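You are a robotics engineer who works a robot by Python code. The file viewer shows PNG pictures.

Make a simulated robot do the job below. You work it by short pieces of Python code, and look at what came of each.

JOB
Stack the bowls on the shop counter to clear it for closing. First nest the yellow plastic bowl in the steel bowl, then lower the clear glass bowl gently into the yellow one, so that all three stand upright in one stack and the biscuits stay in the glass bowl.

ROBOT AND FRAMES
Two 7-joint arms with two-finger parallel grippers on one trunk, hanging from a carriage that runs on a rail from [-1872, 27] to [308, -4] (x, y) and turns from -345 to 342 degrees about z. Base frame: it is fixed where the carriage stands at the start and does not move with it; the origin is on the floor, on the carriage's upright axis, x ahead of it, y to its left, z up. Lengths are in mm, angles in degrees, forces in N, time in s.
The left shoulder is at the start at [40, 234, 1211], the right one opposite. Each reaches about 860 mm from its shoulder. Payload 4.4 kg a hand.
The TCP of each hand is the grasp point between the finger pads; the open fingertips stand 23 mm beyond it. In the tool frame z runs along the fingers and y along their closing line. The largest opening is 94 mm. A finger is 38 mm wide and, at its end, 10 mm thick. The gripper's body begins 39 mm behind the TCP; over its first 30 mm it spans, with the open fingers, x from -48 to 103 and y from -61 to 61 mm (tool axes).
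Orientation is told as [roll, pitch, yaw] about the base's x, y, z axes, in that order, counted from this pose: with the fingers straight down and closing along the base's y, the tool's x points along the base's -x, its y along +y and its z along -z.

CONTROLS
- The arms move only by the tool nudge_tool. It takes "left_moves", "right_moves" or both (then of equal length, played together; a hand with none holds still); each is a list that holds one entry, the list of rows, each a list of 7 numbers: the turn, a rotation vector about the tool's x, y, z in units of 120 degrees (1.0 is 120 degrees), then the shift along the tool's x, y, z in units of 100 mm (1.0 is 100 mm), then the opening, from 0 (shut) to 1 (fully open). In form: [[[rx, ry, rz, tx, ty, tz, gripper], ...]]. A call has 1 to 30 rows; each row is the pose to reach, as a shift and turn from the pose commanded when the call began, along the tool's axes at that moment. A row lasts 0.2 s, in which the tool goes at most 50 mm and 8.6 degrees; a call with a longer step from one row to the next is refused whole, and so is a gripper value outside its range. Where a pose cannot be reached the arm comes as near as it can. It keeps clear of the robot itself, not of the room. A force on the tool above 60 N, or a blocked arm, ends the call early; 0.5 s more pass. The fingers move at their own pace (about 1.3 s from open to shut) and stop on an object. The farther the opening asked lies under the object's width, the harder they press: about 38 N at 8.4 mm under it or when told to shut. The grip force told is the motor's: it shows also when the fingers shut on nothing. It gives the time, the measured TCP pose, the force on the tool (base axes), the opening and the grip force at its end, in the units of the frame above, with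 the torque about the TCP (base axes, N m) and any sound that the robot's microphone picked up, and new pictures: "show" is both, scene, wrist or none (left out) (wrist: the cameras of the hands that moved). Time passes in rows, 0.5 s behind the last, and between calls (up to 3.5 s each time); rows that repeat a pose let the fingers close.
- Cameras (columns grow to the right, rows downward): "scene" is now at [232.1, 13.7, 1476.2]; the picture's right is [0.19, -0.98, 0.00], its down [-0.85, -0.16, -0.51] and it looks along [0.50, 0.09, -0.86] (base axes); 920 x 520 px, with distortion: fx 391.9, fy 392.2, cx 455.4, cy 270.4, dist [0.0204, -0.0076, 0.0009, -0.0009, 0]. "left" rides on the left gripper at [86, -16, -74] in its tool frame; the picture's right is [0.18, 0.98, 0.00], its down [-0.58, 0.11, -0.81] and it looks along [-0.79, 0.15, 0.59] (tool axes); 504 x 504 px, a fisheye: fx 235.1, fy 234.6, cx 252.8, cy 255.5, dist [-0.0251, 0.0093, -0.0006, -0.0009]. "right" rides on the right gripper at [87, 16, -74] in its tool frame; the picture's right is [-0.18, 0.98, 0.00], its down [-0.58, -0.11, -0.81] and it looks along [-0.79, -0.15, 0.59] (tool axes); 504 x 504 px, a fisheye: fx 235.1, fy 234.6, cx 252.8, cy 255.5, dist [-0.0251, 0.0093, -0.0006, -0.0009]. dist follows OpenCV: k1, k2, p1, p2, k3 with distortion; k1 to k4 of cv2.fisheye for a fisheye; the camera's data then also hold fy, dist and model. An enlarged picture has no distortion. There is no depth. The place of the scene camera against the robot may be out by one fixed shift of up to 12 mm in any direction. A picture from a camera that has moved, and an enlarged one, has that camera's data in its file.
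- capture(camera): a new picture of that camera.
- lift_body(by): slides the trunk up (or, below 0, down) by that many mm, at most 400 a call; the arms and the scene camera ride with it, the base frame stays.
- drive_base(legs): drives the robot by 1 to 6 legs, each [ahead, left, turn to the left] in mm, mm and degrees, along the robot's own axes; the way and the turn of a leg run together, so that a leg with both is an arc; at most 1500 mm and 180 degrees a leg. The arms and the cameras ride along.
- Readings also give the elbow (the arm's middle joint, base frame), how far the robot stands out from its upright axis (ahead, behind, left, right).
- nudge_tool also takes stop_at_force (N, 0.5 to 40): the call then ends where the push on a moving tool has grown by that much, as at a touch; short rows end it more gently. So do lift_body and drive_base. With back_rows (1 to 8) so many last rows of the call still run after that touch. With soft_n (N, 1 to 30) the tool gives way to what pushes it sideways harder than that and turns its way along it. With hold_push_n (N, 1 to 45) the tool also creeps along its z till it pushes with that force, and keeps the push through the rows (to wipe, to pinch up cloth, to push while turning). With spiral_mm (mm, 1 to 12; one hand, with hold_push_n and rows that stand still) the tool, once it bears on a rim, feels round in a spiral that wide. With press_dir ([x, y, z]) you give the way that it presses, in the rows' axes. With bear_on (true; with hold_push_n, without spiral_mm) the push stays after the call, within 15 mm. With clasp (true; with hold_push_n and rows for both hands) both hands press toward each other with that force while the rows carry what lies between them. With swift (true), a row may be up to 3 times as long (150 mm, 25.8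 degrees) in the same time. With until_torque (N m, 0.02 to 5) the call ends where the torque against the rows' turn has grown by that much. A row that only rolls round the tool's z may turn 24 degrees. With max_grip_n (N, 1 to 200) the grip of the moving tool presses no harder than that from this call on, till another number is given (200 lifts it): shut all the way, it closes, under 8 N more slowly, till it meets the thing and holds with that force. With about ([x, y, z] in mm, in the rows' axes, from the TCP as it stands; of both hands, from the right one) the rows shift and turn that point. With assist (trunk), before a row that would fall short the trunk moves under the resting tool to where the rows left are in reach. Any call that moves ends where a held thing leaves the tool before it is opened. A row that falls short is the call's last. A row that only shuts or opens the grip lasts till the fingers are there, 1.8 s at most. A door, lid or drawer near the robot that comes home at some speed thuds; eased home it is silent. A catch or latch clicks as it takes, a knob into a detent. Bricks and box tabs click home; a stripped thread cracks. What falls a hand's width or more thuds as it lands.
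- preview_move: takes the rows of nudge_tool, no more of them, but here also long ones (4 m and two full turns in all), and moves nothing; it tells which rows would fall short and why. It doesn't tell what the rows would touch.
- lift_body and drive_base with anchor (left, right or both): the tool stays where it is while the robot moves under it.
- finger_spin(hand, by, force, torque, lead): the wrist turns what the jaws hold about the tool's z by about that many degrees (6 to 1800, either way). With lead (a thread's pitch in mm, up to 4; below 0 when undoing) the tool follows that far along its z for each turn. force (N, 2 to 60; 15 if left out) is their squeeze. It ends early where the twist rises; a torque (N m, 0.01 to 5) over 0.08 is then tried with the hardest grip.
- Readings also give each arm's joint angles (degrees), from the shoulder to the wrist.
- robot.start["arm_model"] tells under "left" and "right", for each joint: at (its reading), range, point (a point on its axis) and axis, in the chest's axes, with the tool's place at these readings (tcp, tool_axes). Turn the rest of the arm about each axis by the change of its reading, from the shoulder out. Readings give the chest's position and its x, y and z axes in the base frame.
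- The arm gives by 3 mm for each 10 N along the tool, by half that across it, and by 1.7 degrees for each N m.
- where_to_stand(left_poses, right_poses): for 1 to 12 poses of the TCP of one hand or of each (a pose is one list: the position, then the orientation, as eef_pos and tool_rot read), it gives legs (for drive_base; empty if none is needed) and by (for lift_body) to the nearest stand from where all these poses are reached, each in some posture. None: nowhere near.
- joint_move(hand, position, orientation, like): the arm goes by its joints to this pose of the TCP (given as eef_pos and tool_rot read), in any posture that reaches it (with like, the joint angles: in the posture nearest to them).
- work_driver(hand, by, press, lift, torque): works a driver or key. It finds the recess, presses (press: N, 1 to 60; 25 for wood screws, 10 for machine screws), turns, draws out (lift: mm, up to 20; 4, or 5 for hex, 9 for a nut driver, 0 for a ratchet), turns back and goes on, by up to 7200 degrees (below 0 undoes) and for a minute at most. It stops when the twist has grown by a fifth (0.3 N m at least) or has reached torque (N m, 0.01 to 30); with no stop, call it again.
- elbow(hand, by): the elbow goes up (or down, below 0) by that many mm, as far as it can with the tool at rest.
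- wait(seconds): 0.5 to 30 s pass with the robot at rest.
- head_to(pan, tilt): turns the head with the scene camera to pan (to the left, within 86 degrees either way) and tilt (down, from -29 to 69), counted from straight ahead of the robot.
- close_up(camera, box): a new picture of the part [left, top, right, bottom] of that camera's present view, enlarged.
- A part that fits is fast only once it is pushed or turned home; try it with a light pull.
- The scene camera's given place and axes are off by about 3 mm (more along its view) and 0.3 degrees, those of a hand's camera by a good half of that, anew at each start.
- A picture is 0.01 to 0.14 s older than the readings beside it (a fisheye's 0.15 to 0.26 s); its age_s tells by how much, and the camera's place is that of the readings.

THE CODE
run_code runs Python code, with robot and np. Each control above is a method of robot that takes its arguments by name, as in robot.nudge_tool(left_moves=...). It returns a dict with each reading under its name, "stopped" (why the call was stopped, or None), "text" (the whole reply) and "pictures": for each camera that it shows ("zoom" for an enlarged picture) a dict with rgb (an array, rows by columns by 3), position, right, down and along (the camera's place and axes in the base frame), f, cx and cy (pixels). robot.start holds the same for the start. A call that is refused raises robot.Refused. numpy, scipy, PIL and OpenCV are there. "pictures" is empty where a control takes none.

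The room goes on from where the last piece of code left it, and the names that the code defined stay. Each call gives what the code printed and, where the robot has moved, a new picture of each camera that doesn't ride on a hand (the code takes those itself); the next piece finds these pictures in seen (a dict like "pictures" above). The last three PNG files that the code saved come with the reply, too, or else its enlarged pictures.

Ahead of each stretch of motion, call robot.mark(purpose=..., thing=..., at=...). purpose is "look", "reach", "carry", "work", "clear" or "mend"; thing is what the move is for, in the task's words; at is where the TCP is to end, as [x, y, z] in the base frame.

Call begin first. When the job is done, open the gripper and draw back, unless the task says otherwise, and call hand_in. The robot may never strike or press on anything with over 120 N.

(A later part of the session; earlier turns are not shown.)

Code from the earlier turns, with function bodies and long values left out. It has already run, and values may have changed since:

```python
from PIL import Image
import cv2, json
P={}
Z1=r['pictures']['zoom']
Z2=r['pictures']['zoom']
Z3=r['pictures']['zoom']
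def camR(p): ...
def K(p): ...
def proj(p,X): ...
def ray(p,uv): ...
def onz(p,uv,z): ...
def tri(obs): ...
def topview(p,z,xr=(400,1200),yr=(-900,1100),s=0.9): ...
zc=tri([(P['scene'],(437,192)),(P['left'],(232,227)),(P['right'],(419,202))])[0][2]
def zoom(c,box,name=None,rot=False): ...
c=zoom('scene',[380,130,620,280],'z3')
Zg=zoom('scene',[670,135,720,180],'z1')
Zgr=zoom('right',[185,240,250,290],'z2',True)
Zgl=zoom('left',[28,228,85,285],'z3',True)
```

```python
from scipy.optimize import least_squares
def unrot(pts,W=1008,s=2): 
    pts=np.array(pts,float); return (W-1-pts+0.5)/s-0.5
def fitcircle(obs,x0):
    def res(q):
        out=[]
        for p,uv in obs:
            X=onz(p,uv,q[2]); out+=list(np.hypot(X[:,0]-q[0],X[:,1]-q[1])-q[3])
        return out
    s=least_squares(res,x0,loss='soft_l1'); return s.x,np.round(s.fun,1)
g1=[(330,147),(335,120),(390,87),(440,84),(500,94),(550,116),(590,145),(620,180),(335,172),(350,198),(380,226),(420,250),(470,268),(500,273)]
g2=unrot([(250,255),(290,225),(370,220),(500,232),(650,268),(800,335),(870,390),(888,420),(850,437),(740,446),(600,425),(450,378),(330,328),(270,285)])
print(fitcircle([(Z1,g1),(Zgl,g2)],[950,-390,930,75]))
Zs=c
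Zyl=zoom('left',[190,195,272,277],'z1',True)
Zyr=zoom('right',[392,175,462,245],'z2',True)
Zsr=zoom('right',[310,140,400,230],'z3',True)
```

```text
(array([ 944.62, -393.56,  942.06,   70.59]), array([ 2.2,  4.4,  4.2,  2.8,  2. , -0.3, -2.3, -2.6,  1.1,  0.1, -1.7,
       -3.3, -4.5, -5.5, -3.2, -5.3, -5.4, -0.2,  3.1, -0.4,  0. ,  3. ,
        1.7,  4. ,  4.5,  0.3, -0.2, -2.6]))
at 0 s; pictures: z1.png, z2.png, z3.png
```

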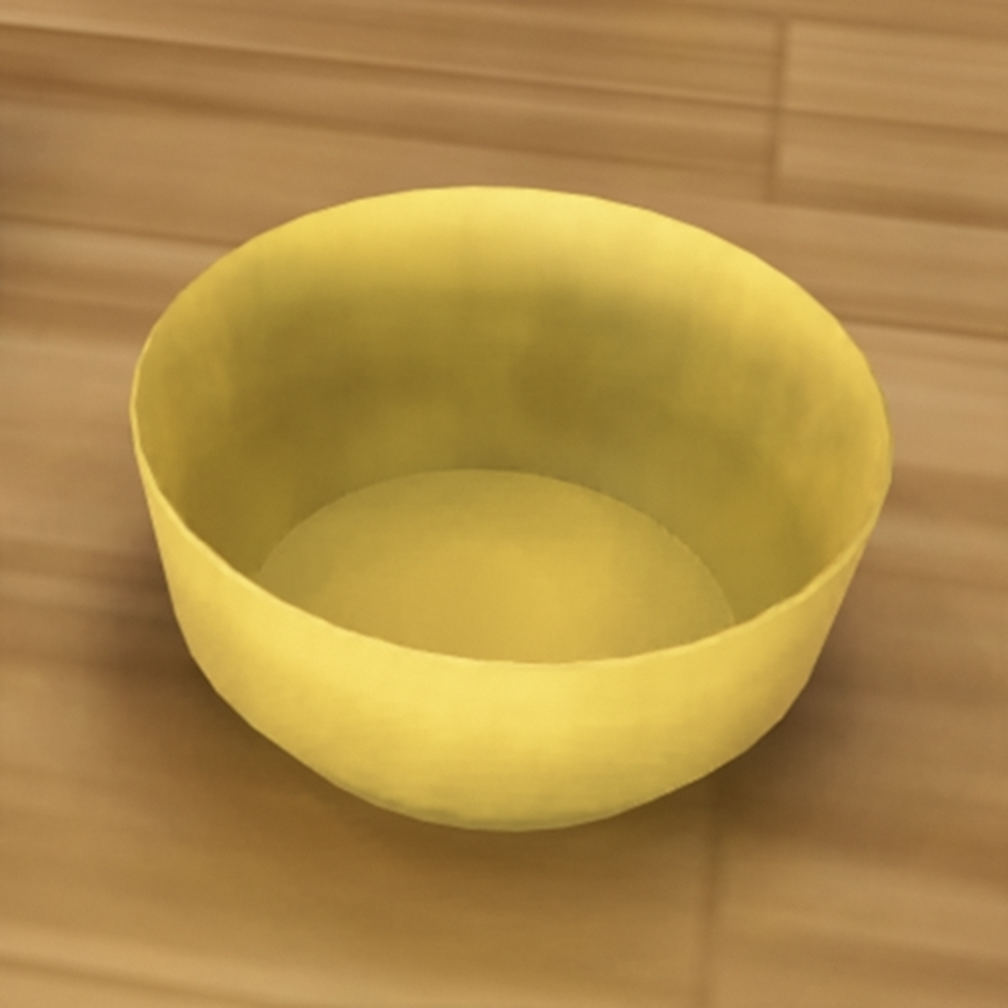

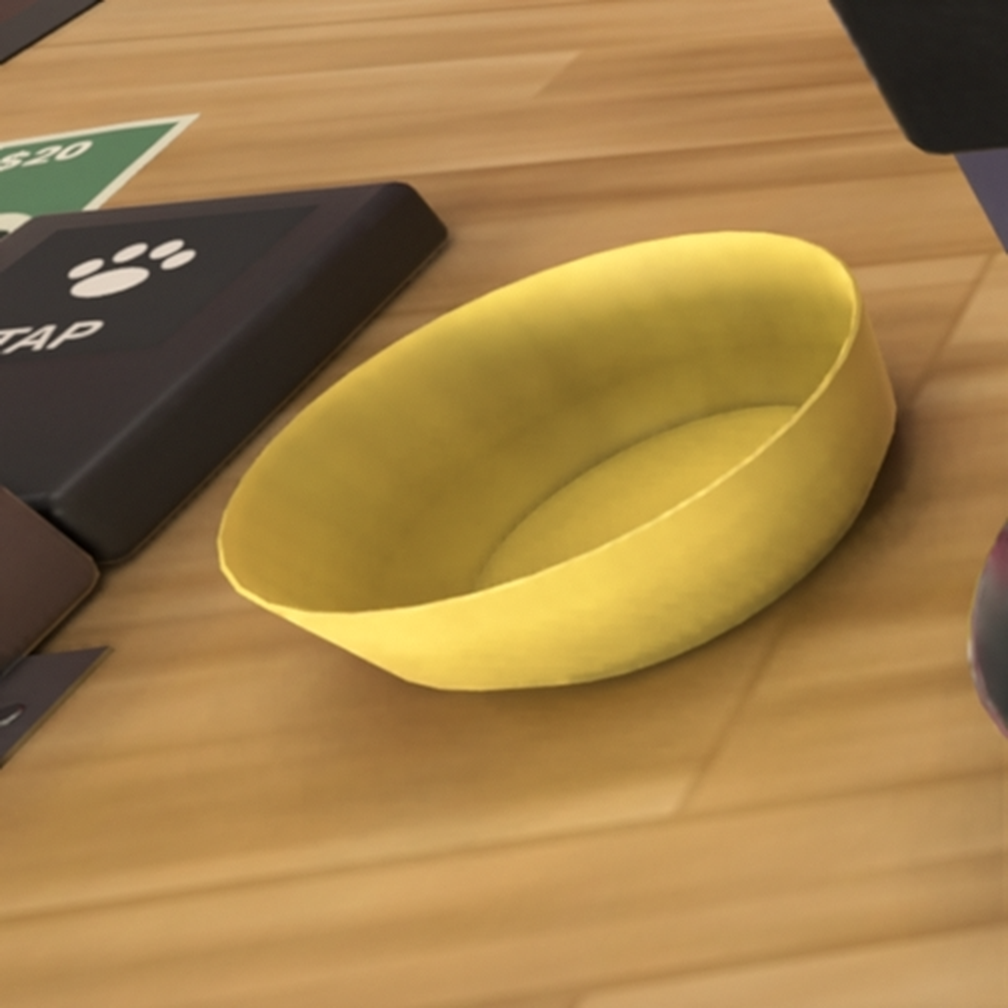

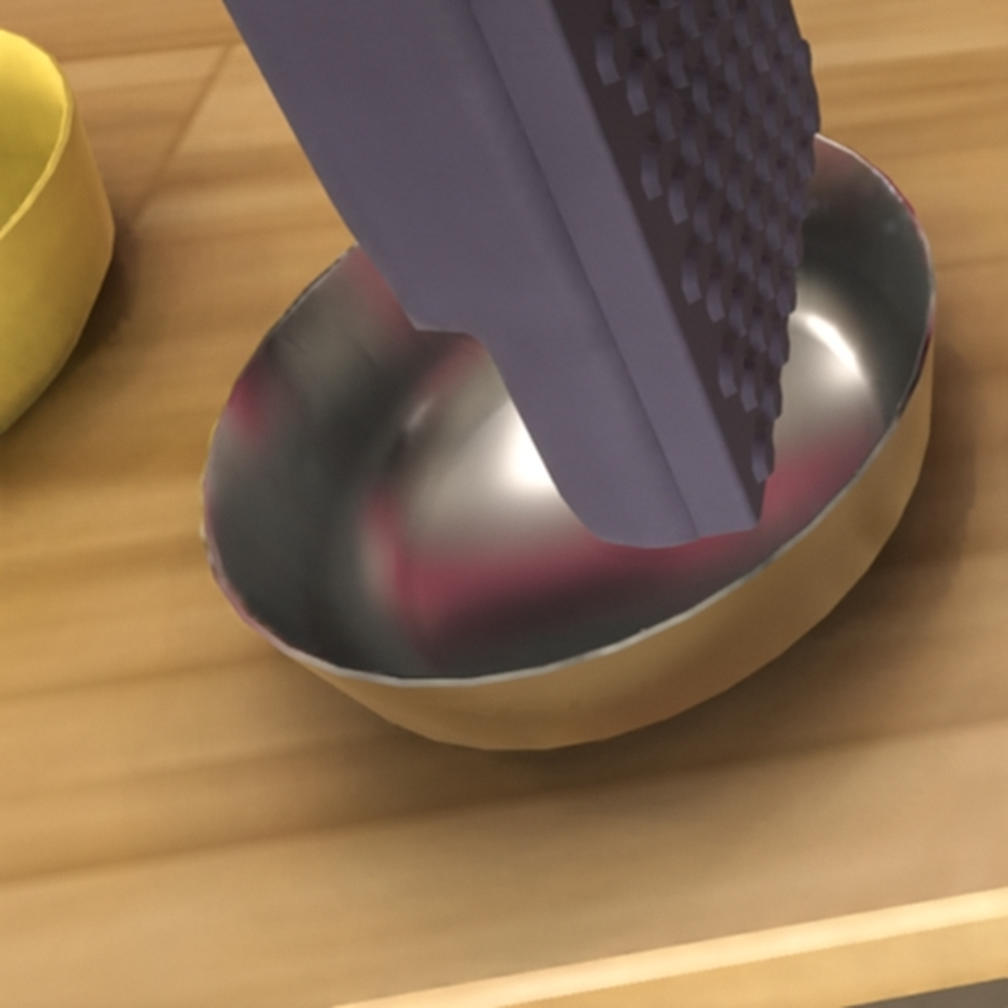

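```python
yl=unrot([(131,405),(150,333),(220,260),(330,206),(480,186),(620,201),(760,259),(850,338),(892,450),(868,535),(810,592),(700,643),(550,663),(400,648),(270,595),(170,510)])
yr=unrot([(218,545),(240,480),(330,388),(470,304),(600,252),(730,232),(820,247),(862,300),(845,362),(790,430),(700,497),(580,560),(450,600),(340,615),(250,600)])
ys=[(155,112),(200,91),(245,86),(290,95),(330,118),(351,152),(354,185),(342,215),(310,243),(270,258),(230,262)]
print('Y hands',fitcircle([(Zyl,yl),(Zyr,yr)],[795,160,870,70]))
print('Y left',fitcircle([(Zyl,yl),(Zs,ys)],[795,160,870,70]))
sr=unrot([(202,510),(215,425),(270,330),(350,250),(825,136),(890,182),(930,250),(934,320),(905,410),(840,500),(750,580),(640,640),(520,677),(410,686),(310,664),(235,605)])
ss=[(441,315),(450,283),(480,250),(520,229),(570,223),(620,233),(670,260),(702,300),(713,345),(700,390),(665,422),(620,440),(570,441),(520,427),(475,396),(448,355)]
print('S',fitcircle([(Zsr,sr),(Zs,ss)],[725,-40,870,75]))
# counter features
pt=tri([(Zyl,unrot([(779,22)])[0]),(Zs,(379,0))]);print(pt)
Zsl=zoom('left',[95,160,165,230],'z1',True)
Zw=zoom('left',[0,170,140,330],'z2',True)
Zw2=zoom('right',[30,170,220,320],'z3',True)
```

```text
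Y hands (array([781.76, 157.58, 877.02,  70.04]), array([ 0.3, -0. , -1. , -0.8, -1.4, -1. , -1.5, -1.3, -0.2,  0.7,  0.6,
        0.2, -0.3,  0.2, -0.2, -0. ,  0.4,  1.1,  1.2,  0.4,  1.6,  0.4,
        0.3,  0.8,  1. ,  1.1, -0. , -0.6, -2. , -1.5, -0. ]))
Y left (array([791.5 , 159.4 , 869.15,  70.92]), array([-0.1, -0.5, -1.4, -0.8, -0.8,  0.1,  0.1,  0.7,  1.9,  2.8,  2.4,
        1.7,  0.8,  0.8,  0. , -0.2,  3.3,  2.8,  1.9,  0.2, -0.7, -2.5,
       -2.3, -1.7, -1.8, -1.8, -1.2]))
S (array([711.04, -48.99, 869.55,  75.88]), array([ 0.2,  0.3, -0.4, -1.3, -1.3, -1.3, -0.4,  0.1,  0.5,  0.7,  1.3,
        1.2,  1.2,  1.3,  1.2,  0.6, -0.3,  0.1, -0.2,  1.2,  1.5,  1. ,
        1. , -0. , -0.5, -0.6, -1.4, -0.7, -1. , -1.1, -1.2, -1.2]))
(array([1005.92,  108.23,  829.  ]), [array([-0.7, -0.5]), array([-0.4, -0.4])])
at 0 s; pictures: z1.png, z2.png, z3.png
```

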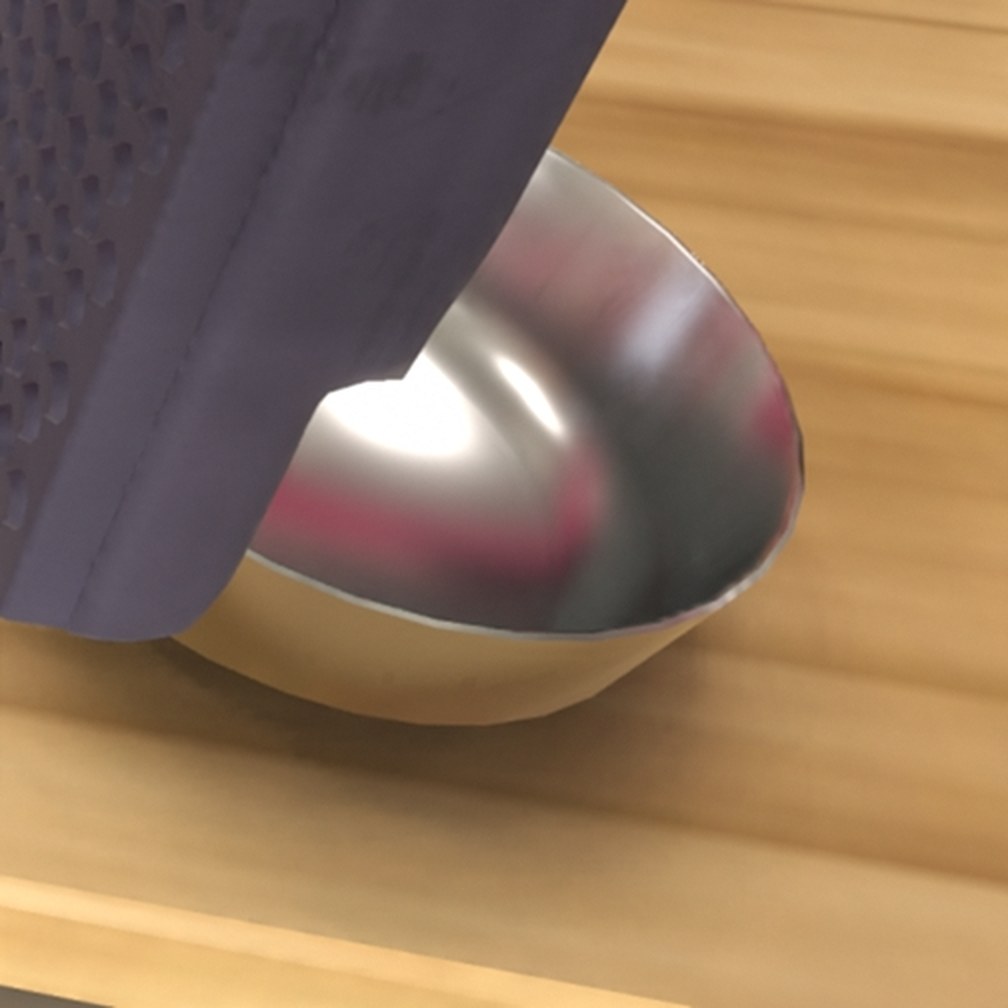

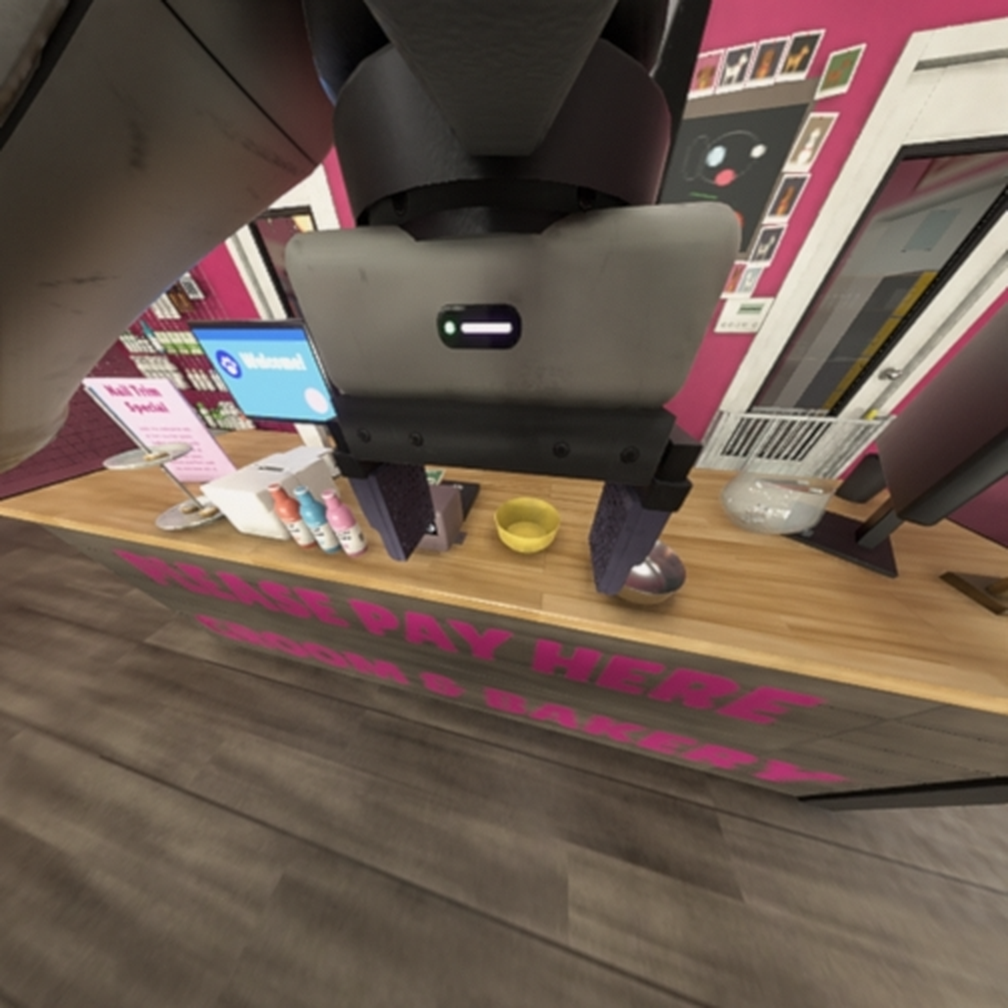

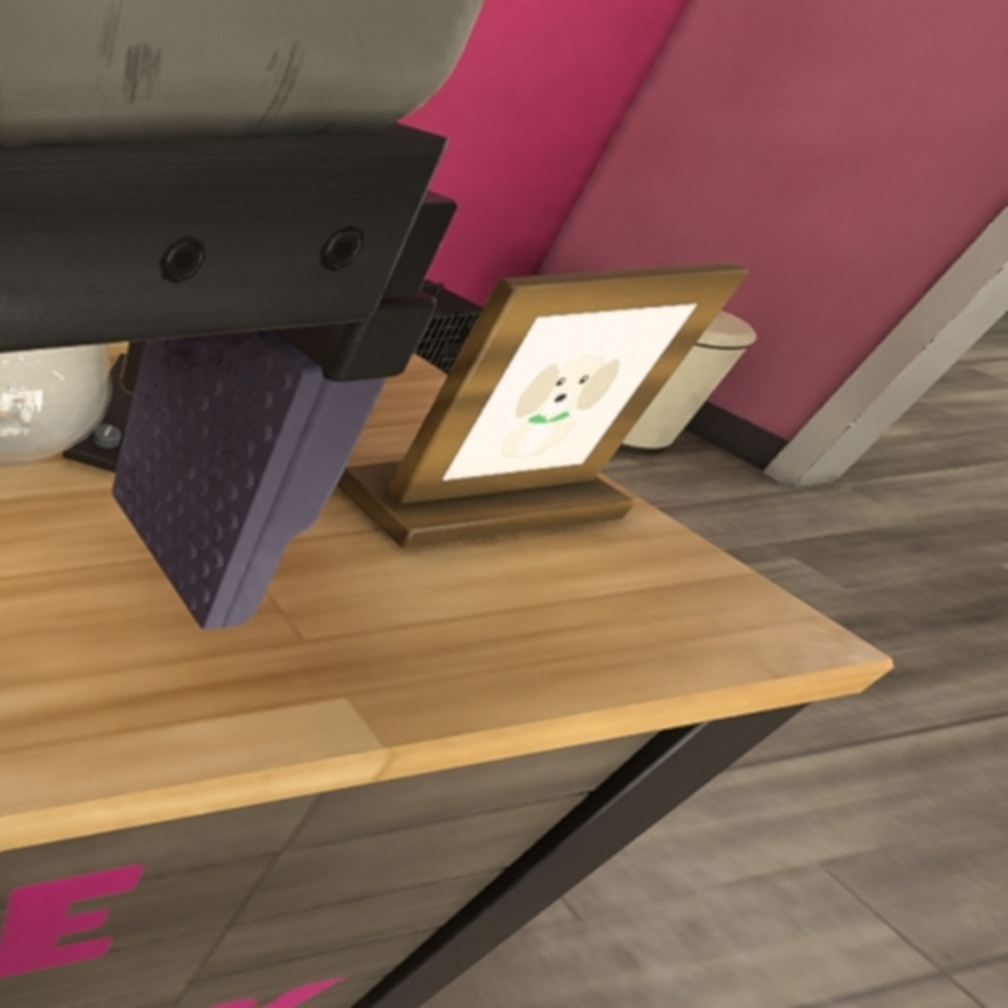

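```python
sl=unrot([(550,152),(620,192),(700,262),(760,338),(797,420),(803,485),(785,540),(740,590),(670,623),(580,638),(480,634),(380,610),(300,580),(250,554)])
print('S hands',fitcircle([(Zsr,sr),(Zsl,sl)],[725,-40,870,75]))
def zoomat(c,X,rad,pic=None,name=None,rot=False):
    p=pic or P[c]
    pts=np.array(X,float)+np.array([[rad,0,0],[-rad,0,0],[0,rad,0],[0,-rad,0]])
    uv=proj(p,pts); lo=uv.min(0); hi=uv.max(0)
    H,W=p['rgb'].shape[:2]
    return zoom(c,[int(max(0,lo[0])),int(max(0,lo[1])),int(min(W,hi[0]+1)),int(min(H,hi[1]+1))],name,rot)
def patch(z,X,h,s=3):
    im=topview(z,X[2],(X[0]-h,X[0]+h),(X[1]-h,X[1]+h),s); return im
feats={'a':((640,112,812),['scene','left','right']),'b':((630,-512,812),['scene','right']),'c':((915,-287,812),['scene','left','right']),'d':((980,108,812),['scene','left']),'e':((655,-283,812),['scene','left','right'])}
FZ={}
rows=[]
for k,(X,cs) in feats.items():
    row=[]
    for c in ['scene','left','right']:
        if c in cs:
            z=zoomat(c,X,70); FZ[k,c]=z; im=patch(z,X,50).astype(float)
            g=im.mean(2); g=g-cv2.GaussianBlur(g,(0,0),25); row.append(np.clip(128+g*7,0,255).astype(np.uint8)[:300,:300])
        else: row.append(np.zeros((300,300),np.uint8))
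    rows.append(np.vstack(row))
Image.fromarray(np.hstack(rows)).save('f.png')
```

```text
S hands (array([708.47, -49.26, 869.9 ,  75.59]), array([-0.3,  0.5,  0.5,  0.3,  0.7,  0. ,  0.2,  0. , -0.2, -0.6, -0.4,
       -0.8, -0.9, -0.6, -0.5, -0.6, -2.6, -0.7, -0.4, -0. ,  0.5,  0.8,
        0.7,  0.7,  0.5,  0.6,  0.8,  0.5,  0.3, -0.3]))
at 0 s; pictures: f.png
```

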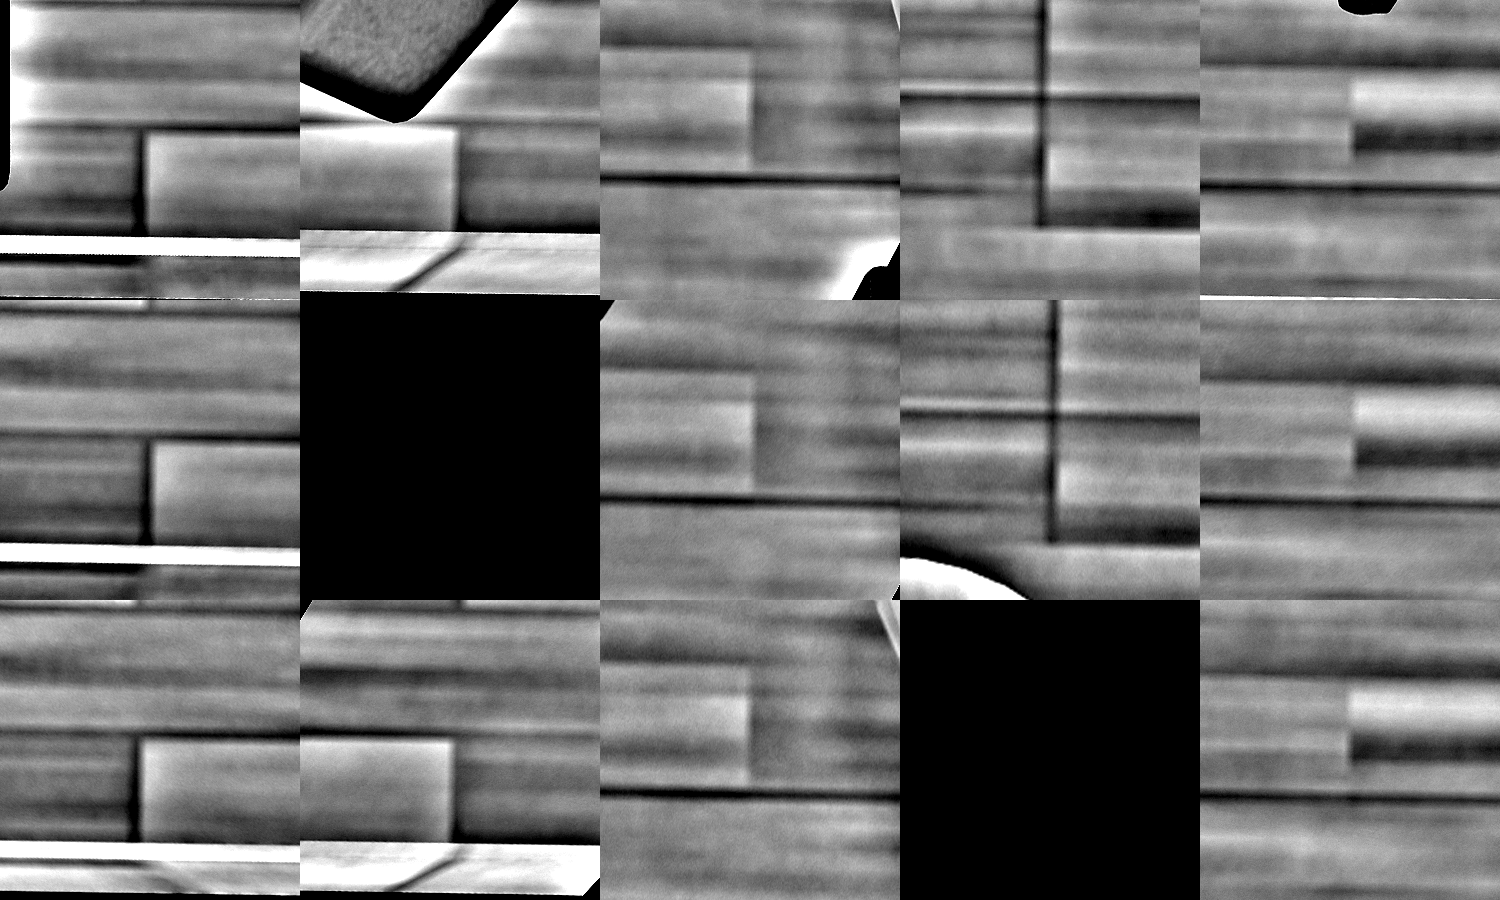

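```python
from scipy.spatial.transform import Rotation as Rot
fp={('a','scene'):(145,129),('a','left'):(151,140),('a','right'):(140,138),
    ('b','scene'):(158,126),('b','right'):(153,139),
    ('c','scene'):(152,179),('c','left'):(154,199),('c','right'):(149,194),
    ('d','scene'):(143,97),('d','left'):(153,115),
    ('e','scene'):(151,187),('e','left'):(153,200),('e','right'):(148,197)}
fobs=[]
for (k,c),(u,v) in fp.items():
    X=feats[k][0]; W=(X[0]+50-v/3,X[1]+50-u/3,X[2]); fobs.append((k,c,proj(FZ[k,c],W)[0]))
def adj(p,e):
    q=dict(p); R=Rot.from_rotvec(np.radians(e[3:6])).as_matrix()
    q['position']=p['position']+e[:3]
    for k in ('right','down','along'): q[k]=R@p[k]
    return q
circ={'Y':[('left',Zyl,yl),('right',Zyr,yr),('scene',Zs,ys)],'S':[('left',Zsl,sl),('right',Zsr,sr),('scene',Zs,ss)],'G':[('scene',Z1,g1),('left',Zgl,g2)]}
def res(q):
    E={'scene':q[0:6],'left':q[6:12],'right':q[12:18]}; zc=q[18]; out=[]
    out+=list(q[0:3]/7)+list(q[3:6]/0.3)+list(q[6:9]/2)+list(q[9:12]/0.2)+list(q[12:15]/2)+list(q[15:18]/0.2)
    for k in feats:
        pts=np.array([onz(adj(FZ[k,c],E[c]),uv,zc)[0,:2] for kk,c,uv in fobs if kk==k]); out+=list(((pts-pts.mean(0))/0.4).ravel())
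    for i,k in enumerate('YSG'):
        cc=q[19+4*i:23+4*i]
        for c,z,uv in circ[k]:
            X=onz(adj(z,E[c]),uv,cc[2]); out+=list((np.hypot(X[:,0]-cc[0],X[:,1]-cc[1])-cc[3])/(1.0 if k!='G' else 2))
    return np.array(out)
q0=np.r_[np.zeros(18),813,782,158,877,70,709,-49,870,76,945,-393,942,70]
s=least_squares(res,q0,loss='soft_l1'); q=s.x
print(q[:18].reshape(3,6),q[18],q[19:].reshape(3,4)); print(np.sqrt(np.diag(np.linalg.inv(s.jac.T@s.jac)))[18:]); print(np.round(s.fun,1))
E0={'scene':q[0:6],'left':q[6:12],'right':q[12:18]}; ZC=q[18]; CY,CS,CG=q[19:].reshape(3,4)
```

```text
[[ 0.59 -0.69 -1.16 -0.01  0.13 -0.12]
 [ 0.01 -0.2   0.36 -0.08 -0.1   0.08]
 [-0.06  0.26 -0.26 -0.17 -0.1  -0.03]] 814.8612454762949 [[ 784.04  157.69  875.73   70.25]
 [ 708.95  -50.41  870.38   75.29]
 [ 935.84 -387.35  947.39   68.82]]
[3.81 4.04 2.4  3.45 0.68 3.24 1.71 3.3  0.69 5.73 4.2  3.07 0.84]
[ 0.1 -0.1 -0.2 -0.   0.4 -0.4  0.  -0.1  0.2 -0.4 -0.5  0.4 -0.   0.1
 -0.1 -0.8 -0.5 -0.2  1.  -0.2 -0.6  0.  -0.4  0.1  0.  -0.  -0.   0.
 -0.2 -0.1  0.3  0.1 -0.1 -0.   0.4  0.  -0.4 -0.  -0.6 -0.   0.4 -0.
  0.2  0.1  0.3  0.4 -0.3  0.4  0.1  0.5 -0.2 -0.4  0.1  0.6  0.2 -0.4
 -1.  -0.5 -0.7 -0.3  0.4  0.7  0.3 -0.6  0.7 -0.3 -0.2  0.6  1.   1.4
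  0.6  0.2 -1.1 -0.6  0.5  0.1 -0.1 -0.3 -1.  -0.5 -1.2 -0.4  0.6  0.4
 -0.1 -0.1 -1.6  0.1 -0.1 -0.   0.2  0.2  0.1 -0.  -0.2 -0.1  0.3  0.1
  0.1 -0.3 -0.   0.5  0.4  0.1  0.6 -0.   0.3  0.1  0.  -0.3  0.1 -0.2
 -0.2  0.   0.1 -0.2 -0.1 -0.  -0.8  0.2  0.4 -0.1  0.2 -0.3 -0.3  0.1
 -0.4  0.5  0.3  0.2 -0.2 -0.5  0.1  0.8  0.4 -0.1 -0.  -0.5 -0.7 -0.
 -0.  -0.1 -0.4 -0.6 -0.6 -0.8 -0.2 -0.8 -0.7  1.6  2.7 -0.1 -0.5  0.6
 -0.1  1.1  1.8  0.2  0.5 -0.2]
at 0 s; pictures: none, as the robot has not moved
```

```python
def envelope(obs,C,zs):
    out=[]
    for p,uv in obs:
        out.append([np.min(np.hypot(*(onz(p,uv,z)[:,:2]-C[:2]).T)) for z in zs])
    return np.array(out)
def dens(pts,n=10):
    pts=np.array(pts,float); return np.vstack([np.linspace(pts[i],pts[i+1],n) for i in range(len(pts)-1)])
zs=np.arange(815,880,5.)
yL=dens(unrot([(131,420),(145,490),(160,560),(175,615),(192,655),(220,695),(255,730),(310,770),(370,803),(440,824),(520,831)]))
yR=dens(unrot([(520,831),(600,820),(670,793),(740,755),(785,715),(812,672),(835,620),(865,545),(890,480)]))
yR2=dens(unrot([(240,592),(320,638),(405,680),(450,690),(570,684),(660,662),(740,623),(820,562),(870,490),(896,420),(888,375),(862,295)]))
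print(zs); print(envelope([(adj(Zyl,E0['left']),yL),(adj(Zyl,E0['left']),yR),(adj(Zyr,E0['right']),yR2[:40]),(adj(Zyr,E0['right']),yR2[-40:])],CY,zs))
sL=dens(unrot([(240,615),(300,665),(395,725),(440,742),(520,751),(600,742)])); sR=dens(unrot([(600,742),(690,712),(780,657),(860,580),(910,505),(930,435),(935,320)]))
sR2=dens(unrot([(480,726),(545,715),(595,695),(700,622),(750,585)]))
print(envelope([(adj(Zsr,E0['right']),sL),(adj(Zsr,E0['right']),sR),(adj(Zsl,E0['left']),sR2)],CS,zs))
zs=np.arange(815,955,8.)
gL=dens([(335,120),(300,157),(265,194),(243,222),(231,248),(227,285),(233,315),(255,355),(275,388),(300,408)]))
gL2=dens(unrot([(250,240),(200,285),(140,342),(90,390),(65,430),(58,475),(70,520),(95,570),(120,615),(170,660),(250,702),(340,730),(420,738)]))
gR2=dens(unrot([(890,420),(850,500),(812,575),(780,635),(740,678),(680,703),(600,720),(500,731),(420,738)]))
gL3=dens(unrot([(45,240),(30,310),(35,400),(65,485),(130,570),(230,650),(300,710),(400,752),(500,765)]))
gR3=dens(unrot([(990,160),(1003,290),(1003,400),(975,490),(920,575),(840,632),(720,700),(620,748),(500,765)]))
print(zs);print(envelope([(adj(Z1,E0['scene']),gL),(adj(Zgl,E0['left']),gL2),(adj(Zgl,E0['left']),gR2),(adj(Zgr,E0['right']),gL3),(adj(Zgr,E0['right']),gR3)],CG,zs))
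Zm=zoom('scene',[680,20,920,200],'z1')
Zm2=zoom('left',[4,235,50,330],'z2',True)
Zm3=zoom('left',[270,190,345,295],'z3',True)
```

```text
Traceback (most recent call last):
  File "code10", line 18
    gL=dens([(335,120),(300,157),(265,194),(243,222),(231,248),(227,285),(233,315),(255,355),(275,388),(300,408)]))
                                                                                                                  ^
SyntaxError: unmatched ')'
at 0 s; pictures: none, as the robot has not moved
```

```python
def envelope(obs,C,zs):
    out=[]
    for p,uv in obs:
        out.append([np.min(np.hypot(*(onz(p,uv,z)[:,:2]-C[:2]).T)) for z in zs])
    return np.array(out)
def dens(pts,n=10):
    pts=np.array(pts,float); return np.vstack([np.linspace(pts[i],pts[i+1],n) for i in range(len(pts)-1)])
np.set_printoptions(precision=1,suppress=True,linewidth=160)
zs=np.arange(815,880,5.)
yL=dens(unrot([(131,420),(145,490),(160,560),(175,615),(192,655),(220,695),(255,730),(310,770),(370,803),(440,824),(520,831)]))
yR=dens(unrot([(520,831),(600,820),(670,793),(740,755),(785,715),(812,672),(835,620),(865,545),(890,480)]))
yR2=dens(unrot([(240,592),(320,638),(405,680),(450,690),(570,684),(660,662),(740,623),(820,562),(870,490),(896,420),(888,375),(862,295)]))
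print(zs); print(envelope([(adj(Zyl,E0['left']),yL),(adj(Zyl,E0['left']),yR),(adj(Zyr,E0['right']),yR2[:40]),(adj(Zyr,E0['right']),yR2[-40:])],CY,zs))
sL=dens(unrot([(240,615),(300,665),(395,725),(440,742),(520,751),(600,742)])); sR=dens(unrot([(600,742),(690,712),(780,657),(860,580),(910,505),(930,435),(935,320)]))
sR2=dens(unrot([(480,726),(545,715),(595,695),(700,622),(750,585)]))
print(envelope([(adj(Zsr,E0['right']),sL),(adj(Zsr,E0['right']),sR),(adj(Zsl,E0['left']),sR2)],CS,zs))
zs=np.arange(815,955,8.)
gL=dens([(335,120),(300,157),(265,194),(243,222),(231,248),(227,285),(233,315),(255,355),(275,388),(300,408)])
gL2=dens(unrot([(250,240),(200,285),(140,342),(90,390),(65,430),(58,475),(70,520),(95,570),(120,615),(170,660),(250,702),(340,730),(420,738)]))
gR2=dens(unrot([(890,420),(850,500),(812,575),(780,635),(740,678),(680,703),(600,720),(500,731),(420,738)]))
gL3=dens(unrot([(45,240),(30,310),(35,400),(65,485),(130,570),(230,650),(300,710),(400,752),(500,765)]))
gR3=dens(unrot([(990,160),(1003,290),(1003,400),(975,490),(920,575),(840,632),(720,700),(620,748),(500,765)]))
print(zs);print(envelope([(adj(Z1,E0['scene']),gL),(adj(Zgl,E0['left']),gL2),(adj(Zgl,E0['left']),gR2),(adj(Zgr,E0['right']),gL3),(adj(Zgr,E0['right']),gR3)],CG,zs))
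Zm=zoom('scene',[680,20,920,200],'z1')
Zm2=zoom('left',[4,235,50,330],'z2',True)
Zm3=zoom('left',[270,190,345,295],'z3',True)
```

```text
[815. 820. 825. 830. 835. 840. 845. 850. 855. 860. 865. 870. 875.]
[[50.8 55.  58.6 62.  64.2 65.3 66.2 67.  67.7 68.4 69.1 69.7 70.4]
 [50.8 54.7 58.3 61.6 64.  65.  65.8 66.6 67.4 68.1 68.8 69.5 70.2]
 [51.  54.3 57.7 61.1 64.1 65.  65.9 66.8 67.7 68.4 69.1 69.7 70.3]
 [49.2 53.7 57.5 60.8 63.3 64.6 65.5 66.3 67.2 68.  68.9 69.7 70.7]]
[[58.6 61.4 64.2 66.9 68.8 69.9 70.9 71.9 72.9 73.8 74.5 75.1 75.8]
 [56.7 60.1 63.3 66.5 68.7 69.7 70.7 71.6 72.6 73.5 74.5 75.6 76.9]
 [60.4 62.6 65.  67.4 68.9 69.9 70.9 71.8 72.8 73.7 74.6 75.5 76.4]]
[815. 823. 831. 839. 847. 855. 863. 871. 879. 887. 895. 903. 911. 919. 927. 935. 943. 951.]
[[ 42.8  49.8  56.8  63.7  70.4  77.1  80.8  83.1  83.   82.   80.6  78.9  77.3  75.6  74.   72.4  70.7  70.6]
 [ 40.4  51.4  58.8  65.7  72.5  77.8  81.2  83.1  83.2  82.2  80.6  79.   77.3  75.6  74.   72.1  70.2  70.1]
 [ 46.4  53.   59.8  66.5  72.9  78.6  83.4  86.1  85.8  84.6  82.8  81.   79.1  77.2  75.3  73.4  71.5  70.2]
 [ 43.5  51.3  58.   65.1  72.1  78.   81.8  83.5  84.   82.7  81.7  83.   86.7  92.4  99.8 108.6 118.4 129.1]
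 [ 43.4  51.9  59.   65.5  71.9  78.2  82.9  85.1  85.7  84.6  83.2  81.3  79.2  77.1  76.3  78.7  84.1  91.9]]
at 0 s; pictures: z1.png, z2.png, z3.png
```

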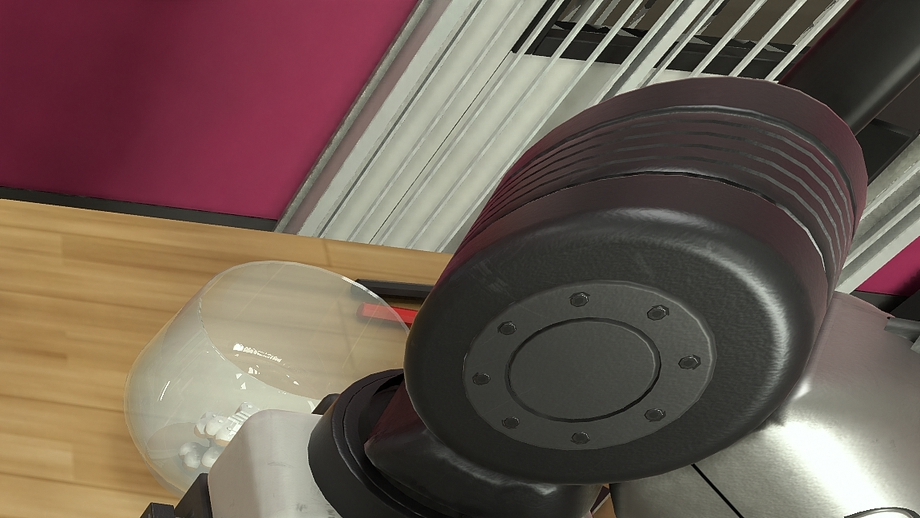

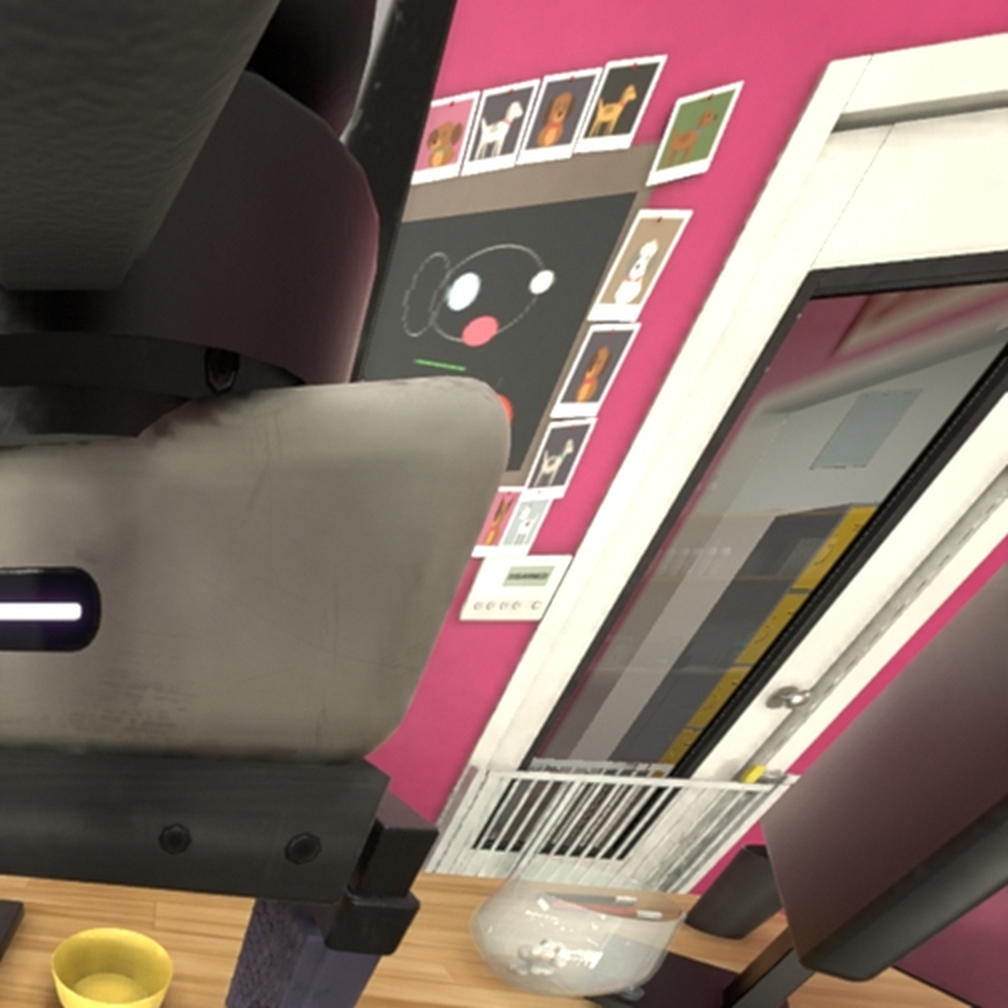

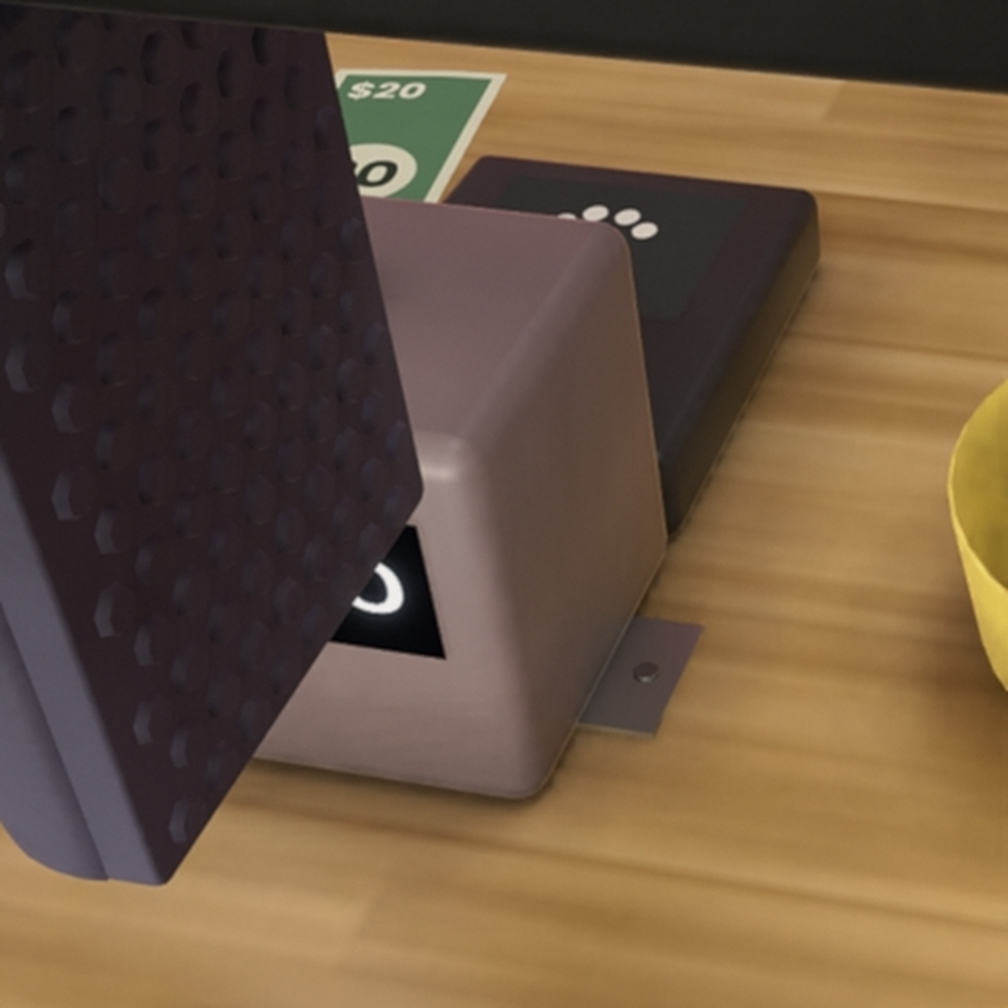

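```python
def show(p,uv,name):
    d=ray(p,uv)[0]; h=np.hypot(d[0],d[1]); print(name,'from',p['position'],'az',round(np.degrees(np.arctan2(d[1],d[0])),1),'slope',round(d[2]/h,3))
for n,uv in {'near lower screen-side':(805,965),'near lower back':(880,975),'far lower':(762,820),'far edge up':(1007,590),'near edge up':(1007,800)}.items(): show(Zm2,unrot([uv]),n)
show(Z3,[(92,303)],'R corner'); show(Z3,[(105,310)],'R corner2');show(Z3,[(95,368)],'R up')
show(Zm,[(780,78)],'S top1');show(Zm,[(850,0)],'S top2');show(Zm,[(860,130)],'S top3');show(Zm,[(919,50)],'S top4')
print(tri([(Zm2,unrot([(805,965)])[0]),(Z3,(100,303))]))
print(tri([(Zm2,unrot([(762,820)])[0]),(Z3,(100,303))]))
print('base',onz(Z2,[(68,131),(292,211),(88,215)],815),onz(Z2,[(115,187),(145,196),(148,213)],828))
print('box',onz(Zm3,unrot([(540,797),(667,550)]),815))
for z in (900,920,940): print(z,onz(Zm3,unrot([(460,440),(622,228)]),z))
```

```text
near lower screen-side from [ 381.4  134.6 1201. ] az -54.8 slope -0.348
near lower back from [ 381.4  134.6 1201. ] az -57.2 slope -0.331
far lower from [ 381.4  134.6 1201. ] az -48.0 slope -0.203
far edge up from [ 381.4  134.6 1201. ] az -48.6 slope 0.018
near edge up from [ 381.4  134.6 1201. ] az -54.5 slope -0.144
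R corner from [ 427.6 -192.2 1198.4] az -31.7 slope -0.58
R corner2 from [ 427.6 -192.2 1198.4] az -30.7 slope -0.574
R up from [ 427.6 -192.2 1198.4] az -30.6 slope -0.497
S top1 from [ 232.1   13.7 1476.2] az -37.2 slope -0.387
S top2 from [ 232.1   13.7 1476.2] az -37.1 slope -0.343
S top3 from [ 232.1   13.7 1476.2] az -40.1 slope -0.395
S top4 from [ 232.1   13.7 1476.2] az -39.5 slope -0.353
(array([ 749.7, -387. ,  979.2]), [array([-0. ,  0.1]), array([-0. , -0.3])])
(array([ 740.1, -332.4, 1046.4]), [array([-29. , -35.1]), array([ 88.2, 120.4])])
base [[ 799.6 -562.   815. ]
 [ 892.1 -425.4  815. ]
 [ 946.1 -677.5  815. ]] [[ 866.7 -571.2  828. ]
 [ 877.2 -552.3  828. ]
 [ 909.9 -576.6  828. ]]
box [[703.4 316.7 815. ]
 [797.1 315.4 815. ]]
900 [[734.1 335.9 900. ]
 [829.6 329.9 900. ]]
920 [[710.7 322.5 920. ]
 [799.8 316.9 920. ]]
940 [[687.2 309.1 940. ]
 [770.1 303.9 940. ]]
at 0 s; pictures: none, as the robot has not moved
```

```python
R0=np.diag([-1.,1,-1])
def Rof(rpy): return Rot.from_euler('xyz',rpy,degrees=True).as_matrix()@R0
def rpyof(R): return Rot.from_matrix(R@R0).as_euler('xyz',degrees=True)
AM=robot.start['arm_model']
def fk(q,h='left'):
    m=AM[h]; R=np.eye(3); t=np.zeros(3); pts=[]
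    for i in range(7):
        a=np.array(m['axis'][i]); p=np.array(m['point'][i]); Ri=Rot.from_rotvec(a/np.linalg.norm(a)*np.radians(q[i]-m['at'][i])).as_matrix()
        pts.append(R@p+t); t=R@(p-Ri@p)+t; R=R@Ri
    return R@np.array(m['tcp'])+t, R@np.array(m['tool_axes']).T, np.array(pts)
def ik(pos,rpy,base,q0,h='left'):
    Rb=Rot.from_euler('z',base[3],degrees=True).as_matrix(); b=np.array(base[:3],float)
    p=Rb.T@(np.array(pos)-b); Rt=Rb.T@Rof(rpy); rg=np.array(AM[h]['range'])
    def f(q):
        t,R,_=fk(q,h); return np.r_[t-p,300*Rot.from_matrix(R@Rt.T).as_rotvec(),0.01*(q-q0)]
    s=least_squares(f,np.clip(q0,rg[:,0]+3.1,rg[:,1]-3.1),bounds=(rg[:,0]+3,rg[:,1]-3))
    return s.x,round(np.linalg.norm(s.fun[:6]),1),Rb@fk(s.x,h)[2][3]+b
def rimpose(C,r,z,yaw,roll):
    a=np.radians(yaw+90); return np.array([C[0]+r*np.cos(a),C[1]+r*np.sin(a),z]),[roll,0,yaw]
qq=np.array(AM['left']['at'])
for d in (120,160,190):
    q1=qq
    for pos,rpy in [rimpose(CY,69,960,0,-8),rimpose(CY,69,886,0,-8),rimpose(CS,69,965,-10,-8),rimpose(CS,69,895,-10,-8)]:
        q1,e,el=ik(pos,rpy,(d,-2,1210,0),q1); print(d,pos,q1,e,el)
for base in [(295,-4,1210,-40),(295,-4,1210,-45),(295,-4,1260,-48),(260,-4,1210,-50)]:
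    q2=q1
    for pos,rpy in [rimpose(CG,69,1010,0,12),rimpose(CG,69,935,0,12),rimpose(CS,69,1020,-40,12),rimpose(CS,69,970,-40,12)]:
        q2,e,el=ik(pos,rpy,base,q2); print(base,pos,q2,e,el)
L=[list(map(float,np.r_[p,r])) for p,r in [rimpose(CG,69,1010,0,12),rimpose(CG,69,935,0,12),rimpose(CS,69,1020,-40,12),rimpose(CS,69,970,-40,12)]]
print(robot.where_to_stand(left_poses=L)['text'])
L=[list(map(float,np.r_[p,r])) for p,r in [rimpose(CY,69,960,0,-8),rimpose(CY,69,886,0,-8),rimpose(CS,69,965,-10,-8),rimpose(CS,69,895,-10,-8)]]
print(robot.where_to_stand(left_poses=L)['text'])
```

```text
120 [784.  226.7 960. ] [ 70.5  28.5 -66.3  62.8  75.3 -90.2  30.1] 0.0 [ 487.4  386.  1107.8]
120 [784.  226.7 886. ] [ 65.6  26.2 -67.8  57.   73.1 -83.3  26.5] 0.0 [ 482.5  371.9 1076.7]
120 [720.9  17.5 965. ] [ 70.1  12.8 -70.2  72.3  72.5 -92.1  45. ] 0.0 [ 513.2  286.9 1093.8]
120 [720.9  17.5 895. ] [ 65.3  11.8 -72.7  67.8  69.2 -85.8  41.9] 0.0 [ 502.6  279.4 1062.9]
160 [784.  226.7 960. ] [ 67.3  34.1 -65.1  75.9  75.4 -91.4  36.9] 0.0 [ 505.7  419.  1096.3]
160 [784.  226.7 886. ] [ 62.1  32.3 -67.   71.   72.4 -84.4  33.8] 0.0 [ 499.1  408.3 1065.7]
160 [720.9  17.5 965. ] [ 67.7  16.2 -69.9  83.3  71.9 -93.8  51.8] 0.0 [ 544.5  308.7 1080.5]
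160 [720.9  17.5 895. ] [ 62.8  15.5 -72.8  79.2  67.8 -87.5  48.8] 0.0 [ 532.3  303.9 1049.7]
190 [784.  226.7 960. ] [ 65.1  37.8 -64.4  84.4  75.5 -92.   41.4] 0.0 [ 519.8  439.4 1090.2]
190 [784.  226.7 886. ] [ 59.8  36.2 -66.6  79.8  71.9 -84.9  38.3] 0.0 [ 512.1  430.2 1060. ]
190 [720.9  17.5 965. ] [ 66.1  18.2 -69.8  90.7  71.5 -95.   56.6] 0.0 [ 567.9  321.5 1071.8]
190 [720.9  17.5 895. ] [ 61.1  17.8 -72.9  86.7  66.8 -88.6  53.6] 0.0 [ 554.5  318.5 1041.2]
(295, -4, 1210, -40) [ 935.8 -318.3 1010. ] [  80.9    9.5  -71.6   38.4   66.4 -104.2   66.2] 0.0 [ 781.4  -64.  1160.3]
(295, -4, 1210, -40) [ 935.8 -318.3  935. ] [ 75.9   6.8 -73.1  31.9  64.5 -96.7  63.6] 0.0 [ 766.2  -74.6 1127.3]
(295, -4, 1210, -40) [ 753.3    2.4 1020. ] [  69.9   65.7  -73.8  138.4   79.  -106.    70.5] 0.0 [ 820.5  290.5 1156. ]
(295, -4, 1210, -40) [753.3   2.4 970. ] [  64.5   65.4  -77.8  136.8   70.7 -101.3   69.9] 0.0 [ 816.2  292.4 1136.8]
(295, -4, 1210, -45) [ 935.8 -318.3 1010. ] [  78.5   19.5  -69.7   50.    67.4 -106.7   72. ] 0.0 [ 810.9  -50.5 1148.5]
(295, -4, 1210, -45) [ 935.8 -318.3  935. ] [ 73.3  17.7 -71.3  45.5  65.3 -99.5  70.2] 0.0 [ 799.5  -55.6 1114.7]
(295, -4, 1210, -45) [ 753.3    2.4 1020. ] [  78.6   73.5  -84.3  141.    80.6 -100.7   72.1] 4.9 [ 831.4  286.3 1186. ]
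(295, -4, 1210, -45) [753.3   2.4 970. ] [ 72.7  73.  -88.7 140.3  71.5 -95.7  73. ] 0.0 [ 830.1  285.8 1169.2]
(295, -4, 1260, -48) [ 935.8 -318.3 1010. ] [  73.5   24.2  -69.6   53.3   66.6 -103.1   73.8] 0.0 [ 819.   -46.6 1170.3]
(295, -4, 1260, -48) [ 935.8 -318.3  935. ] [ 68.8  21.2 -71.1  46.2  64.5 -95.3  70.9] 0.0 [ 803.   -56.8 1139.2]
(295, -4, 1260, -48) [ 753.3    2.4 1020. ] [ 71.8  77.  -88.6 141.   71.7 -94.6  73. ] 6.1 [ 834.9  281.4 1224.8]
(295, -4, 1260, -48) [753.3   2.4 970. ] [ 66.2  75.4 -92.7 139.   63.  -89.6  74.6] 0.0 [ 835.1  276.3 1208.4]
(260, -4, 1210, -50) [ 935.8 -318.3 1010. ] [  78.6   26.2  -69.1   48.1   67.4 -105.8   68.5] 0.0 [ 793.   -58.4 1151.8]
(260, -4, 1210, -50) [ 935.8 -318.3  935. ] [ 73.3  24.1 -70.3  43.3  65.7 -98.5  66.7] 0.0 [ 781.8  -64.7 1118.5]
(260, -4, 1210, -50) [ 753.3    2.4 1020. ] [ 67.7  83.2 -73.3 139.9  79.3 -99.5  66.1] 0.0 [ 793.7  297.5 1190.2]
(260, -4, 1210, -50) [753.3   2.4 970. ] [ 62.3  82.  -77.9 138.2  71.3 -93.7  66.8] 0.0 [ 794.8  293.7 1177.6]
legs: [[239.0, -3.4, 0.0], [0.0, 0.0, -90.0]]
by: -200.0
legs: [[208.8, -3.0, 0.0]]
by: 0.0
at 0 s; pictures: scene
```

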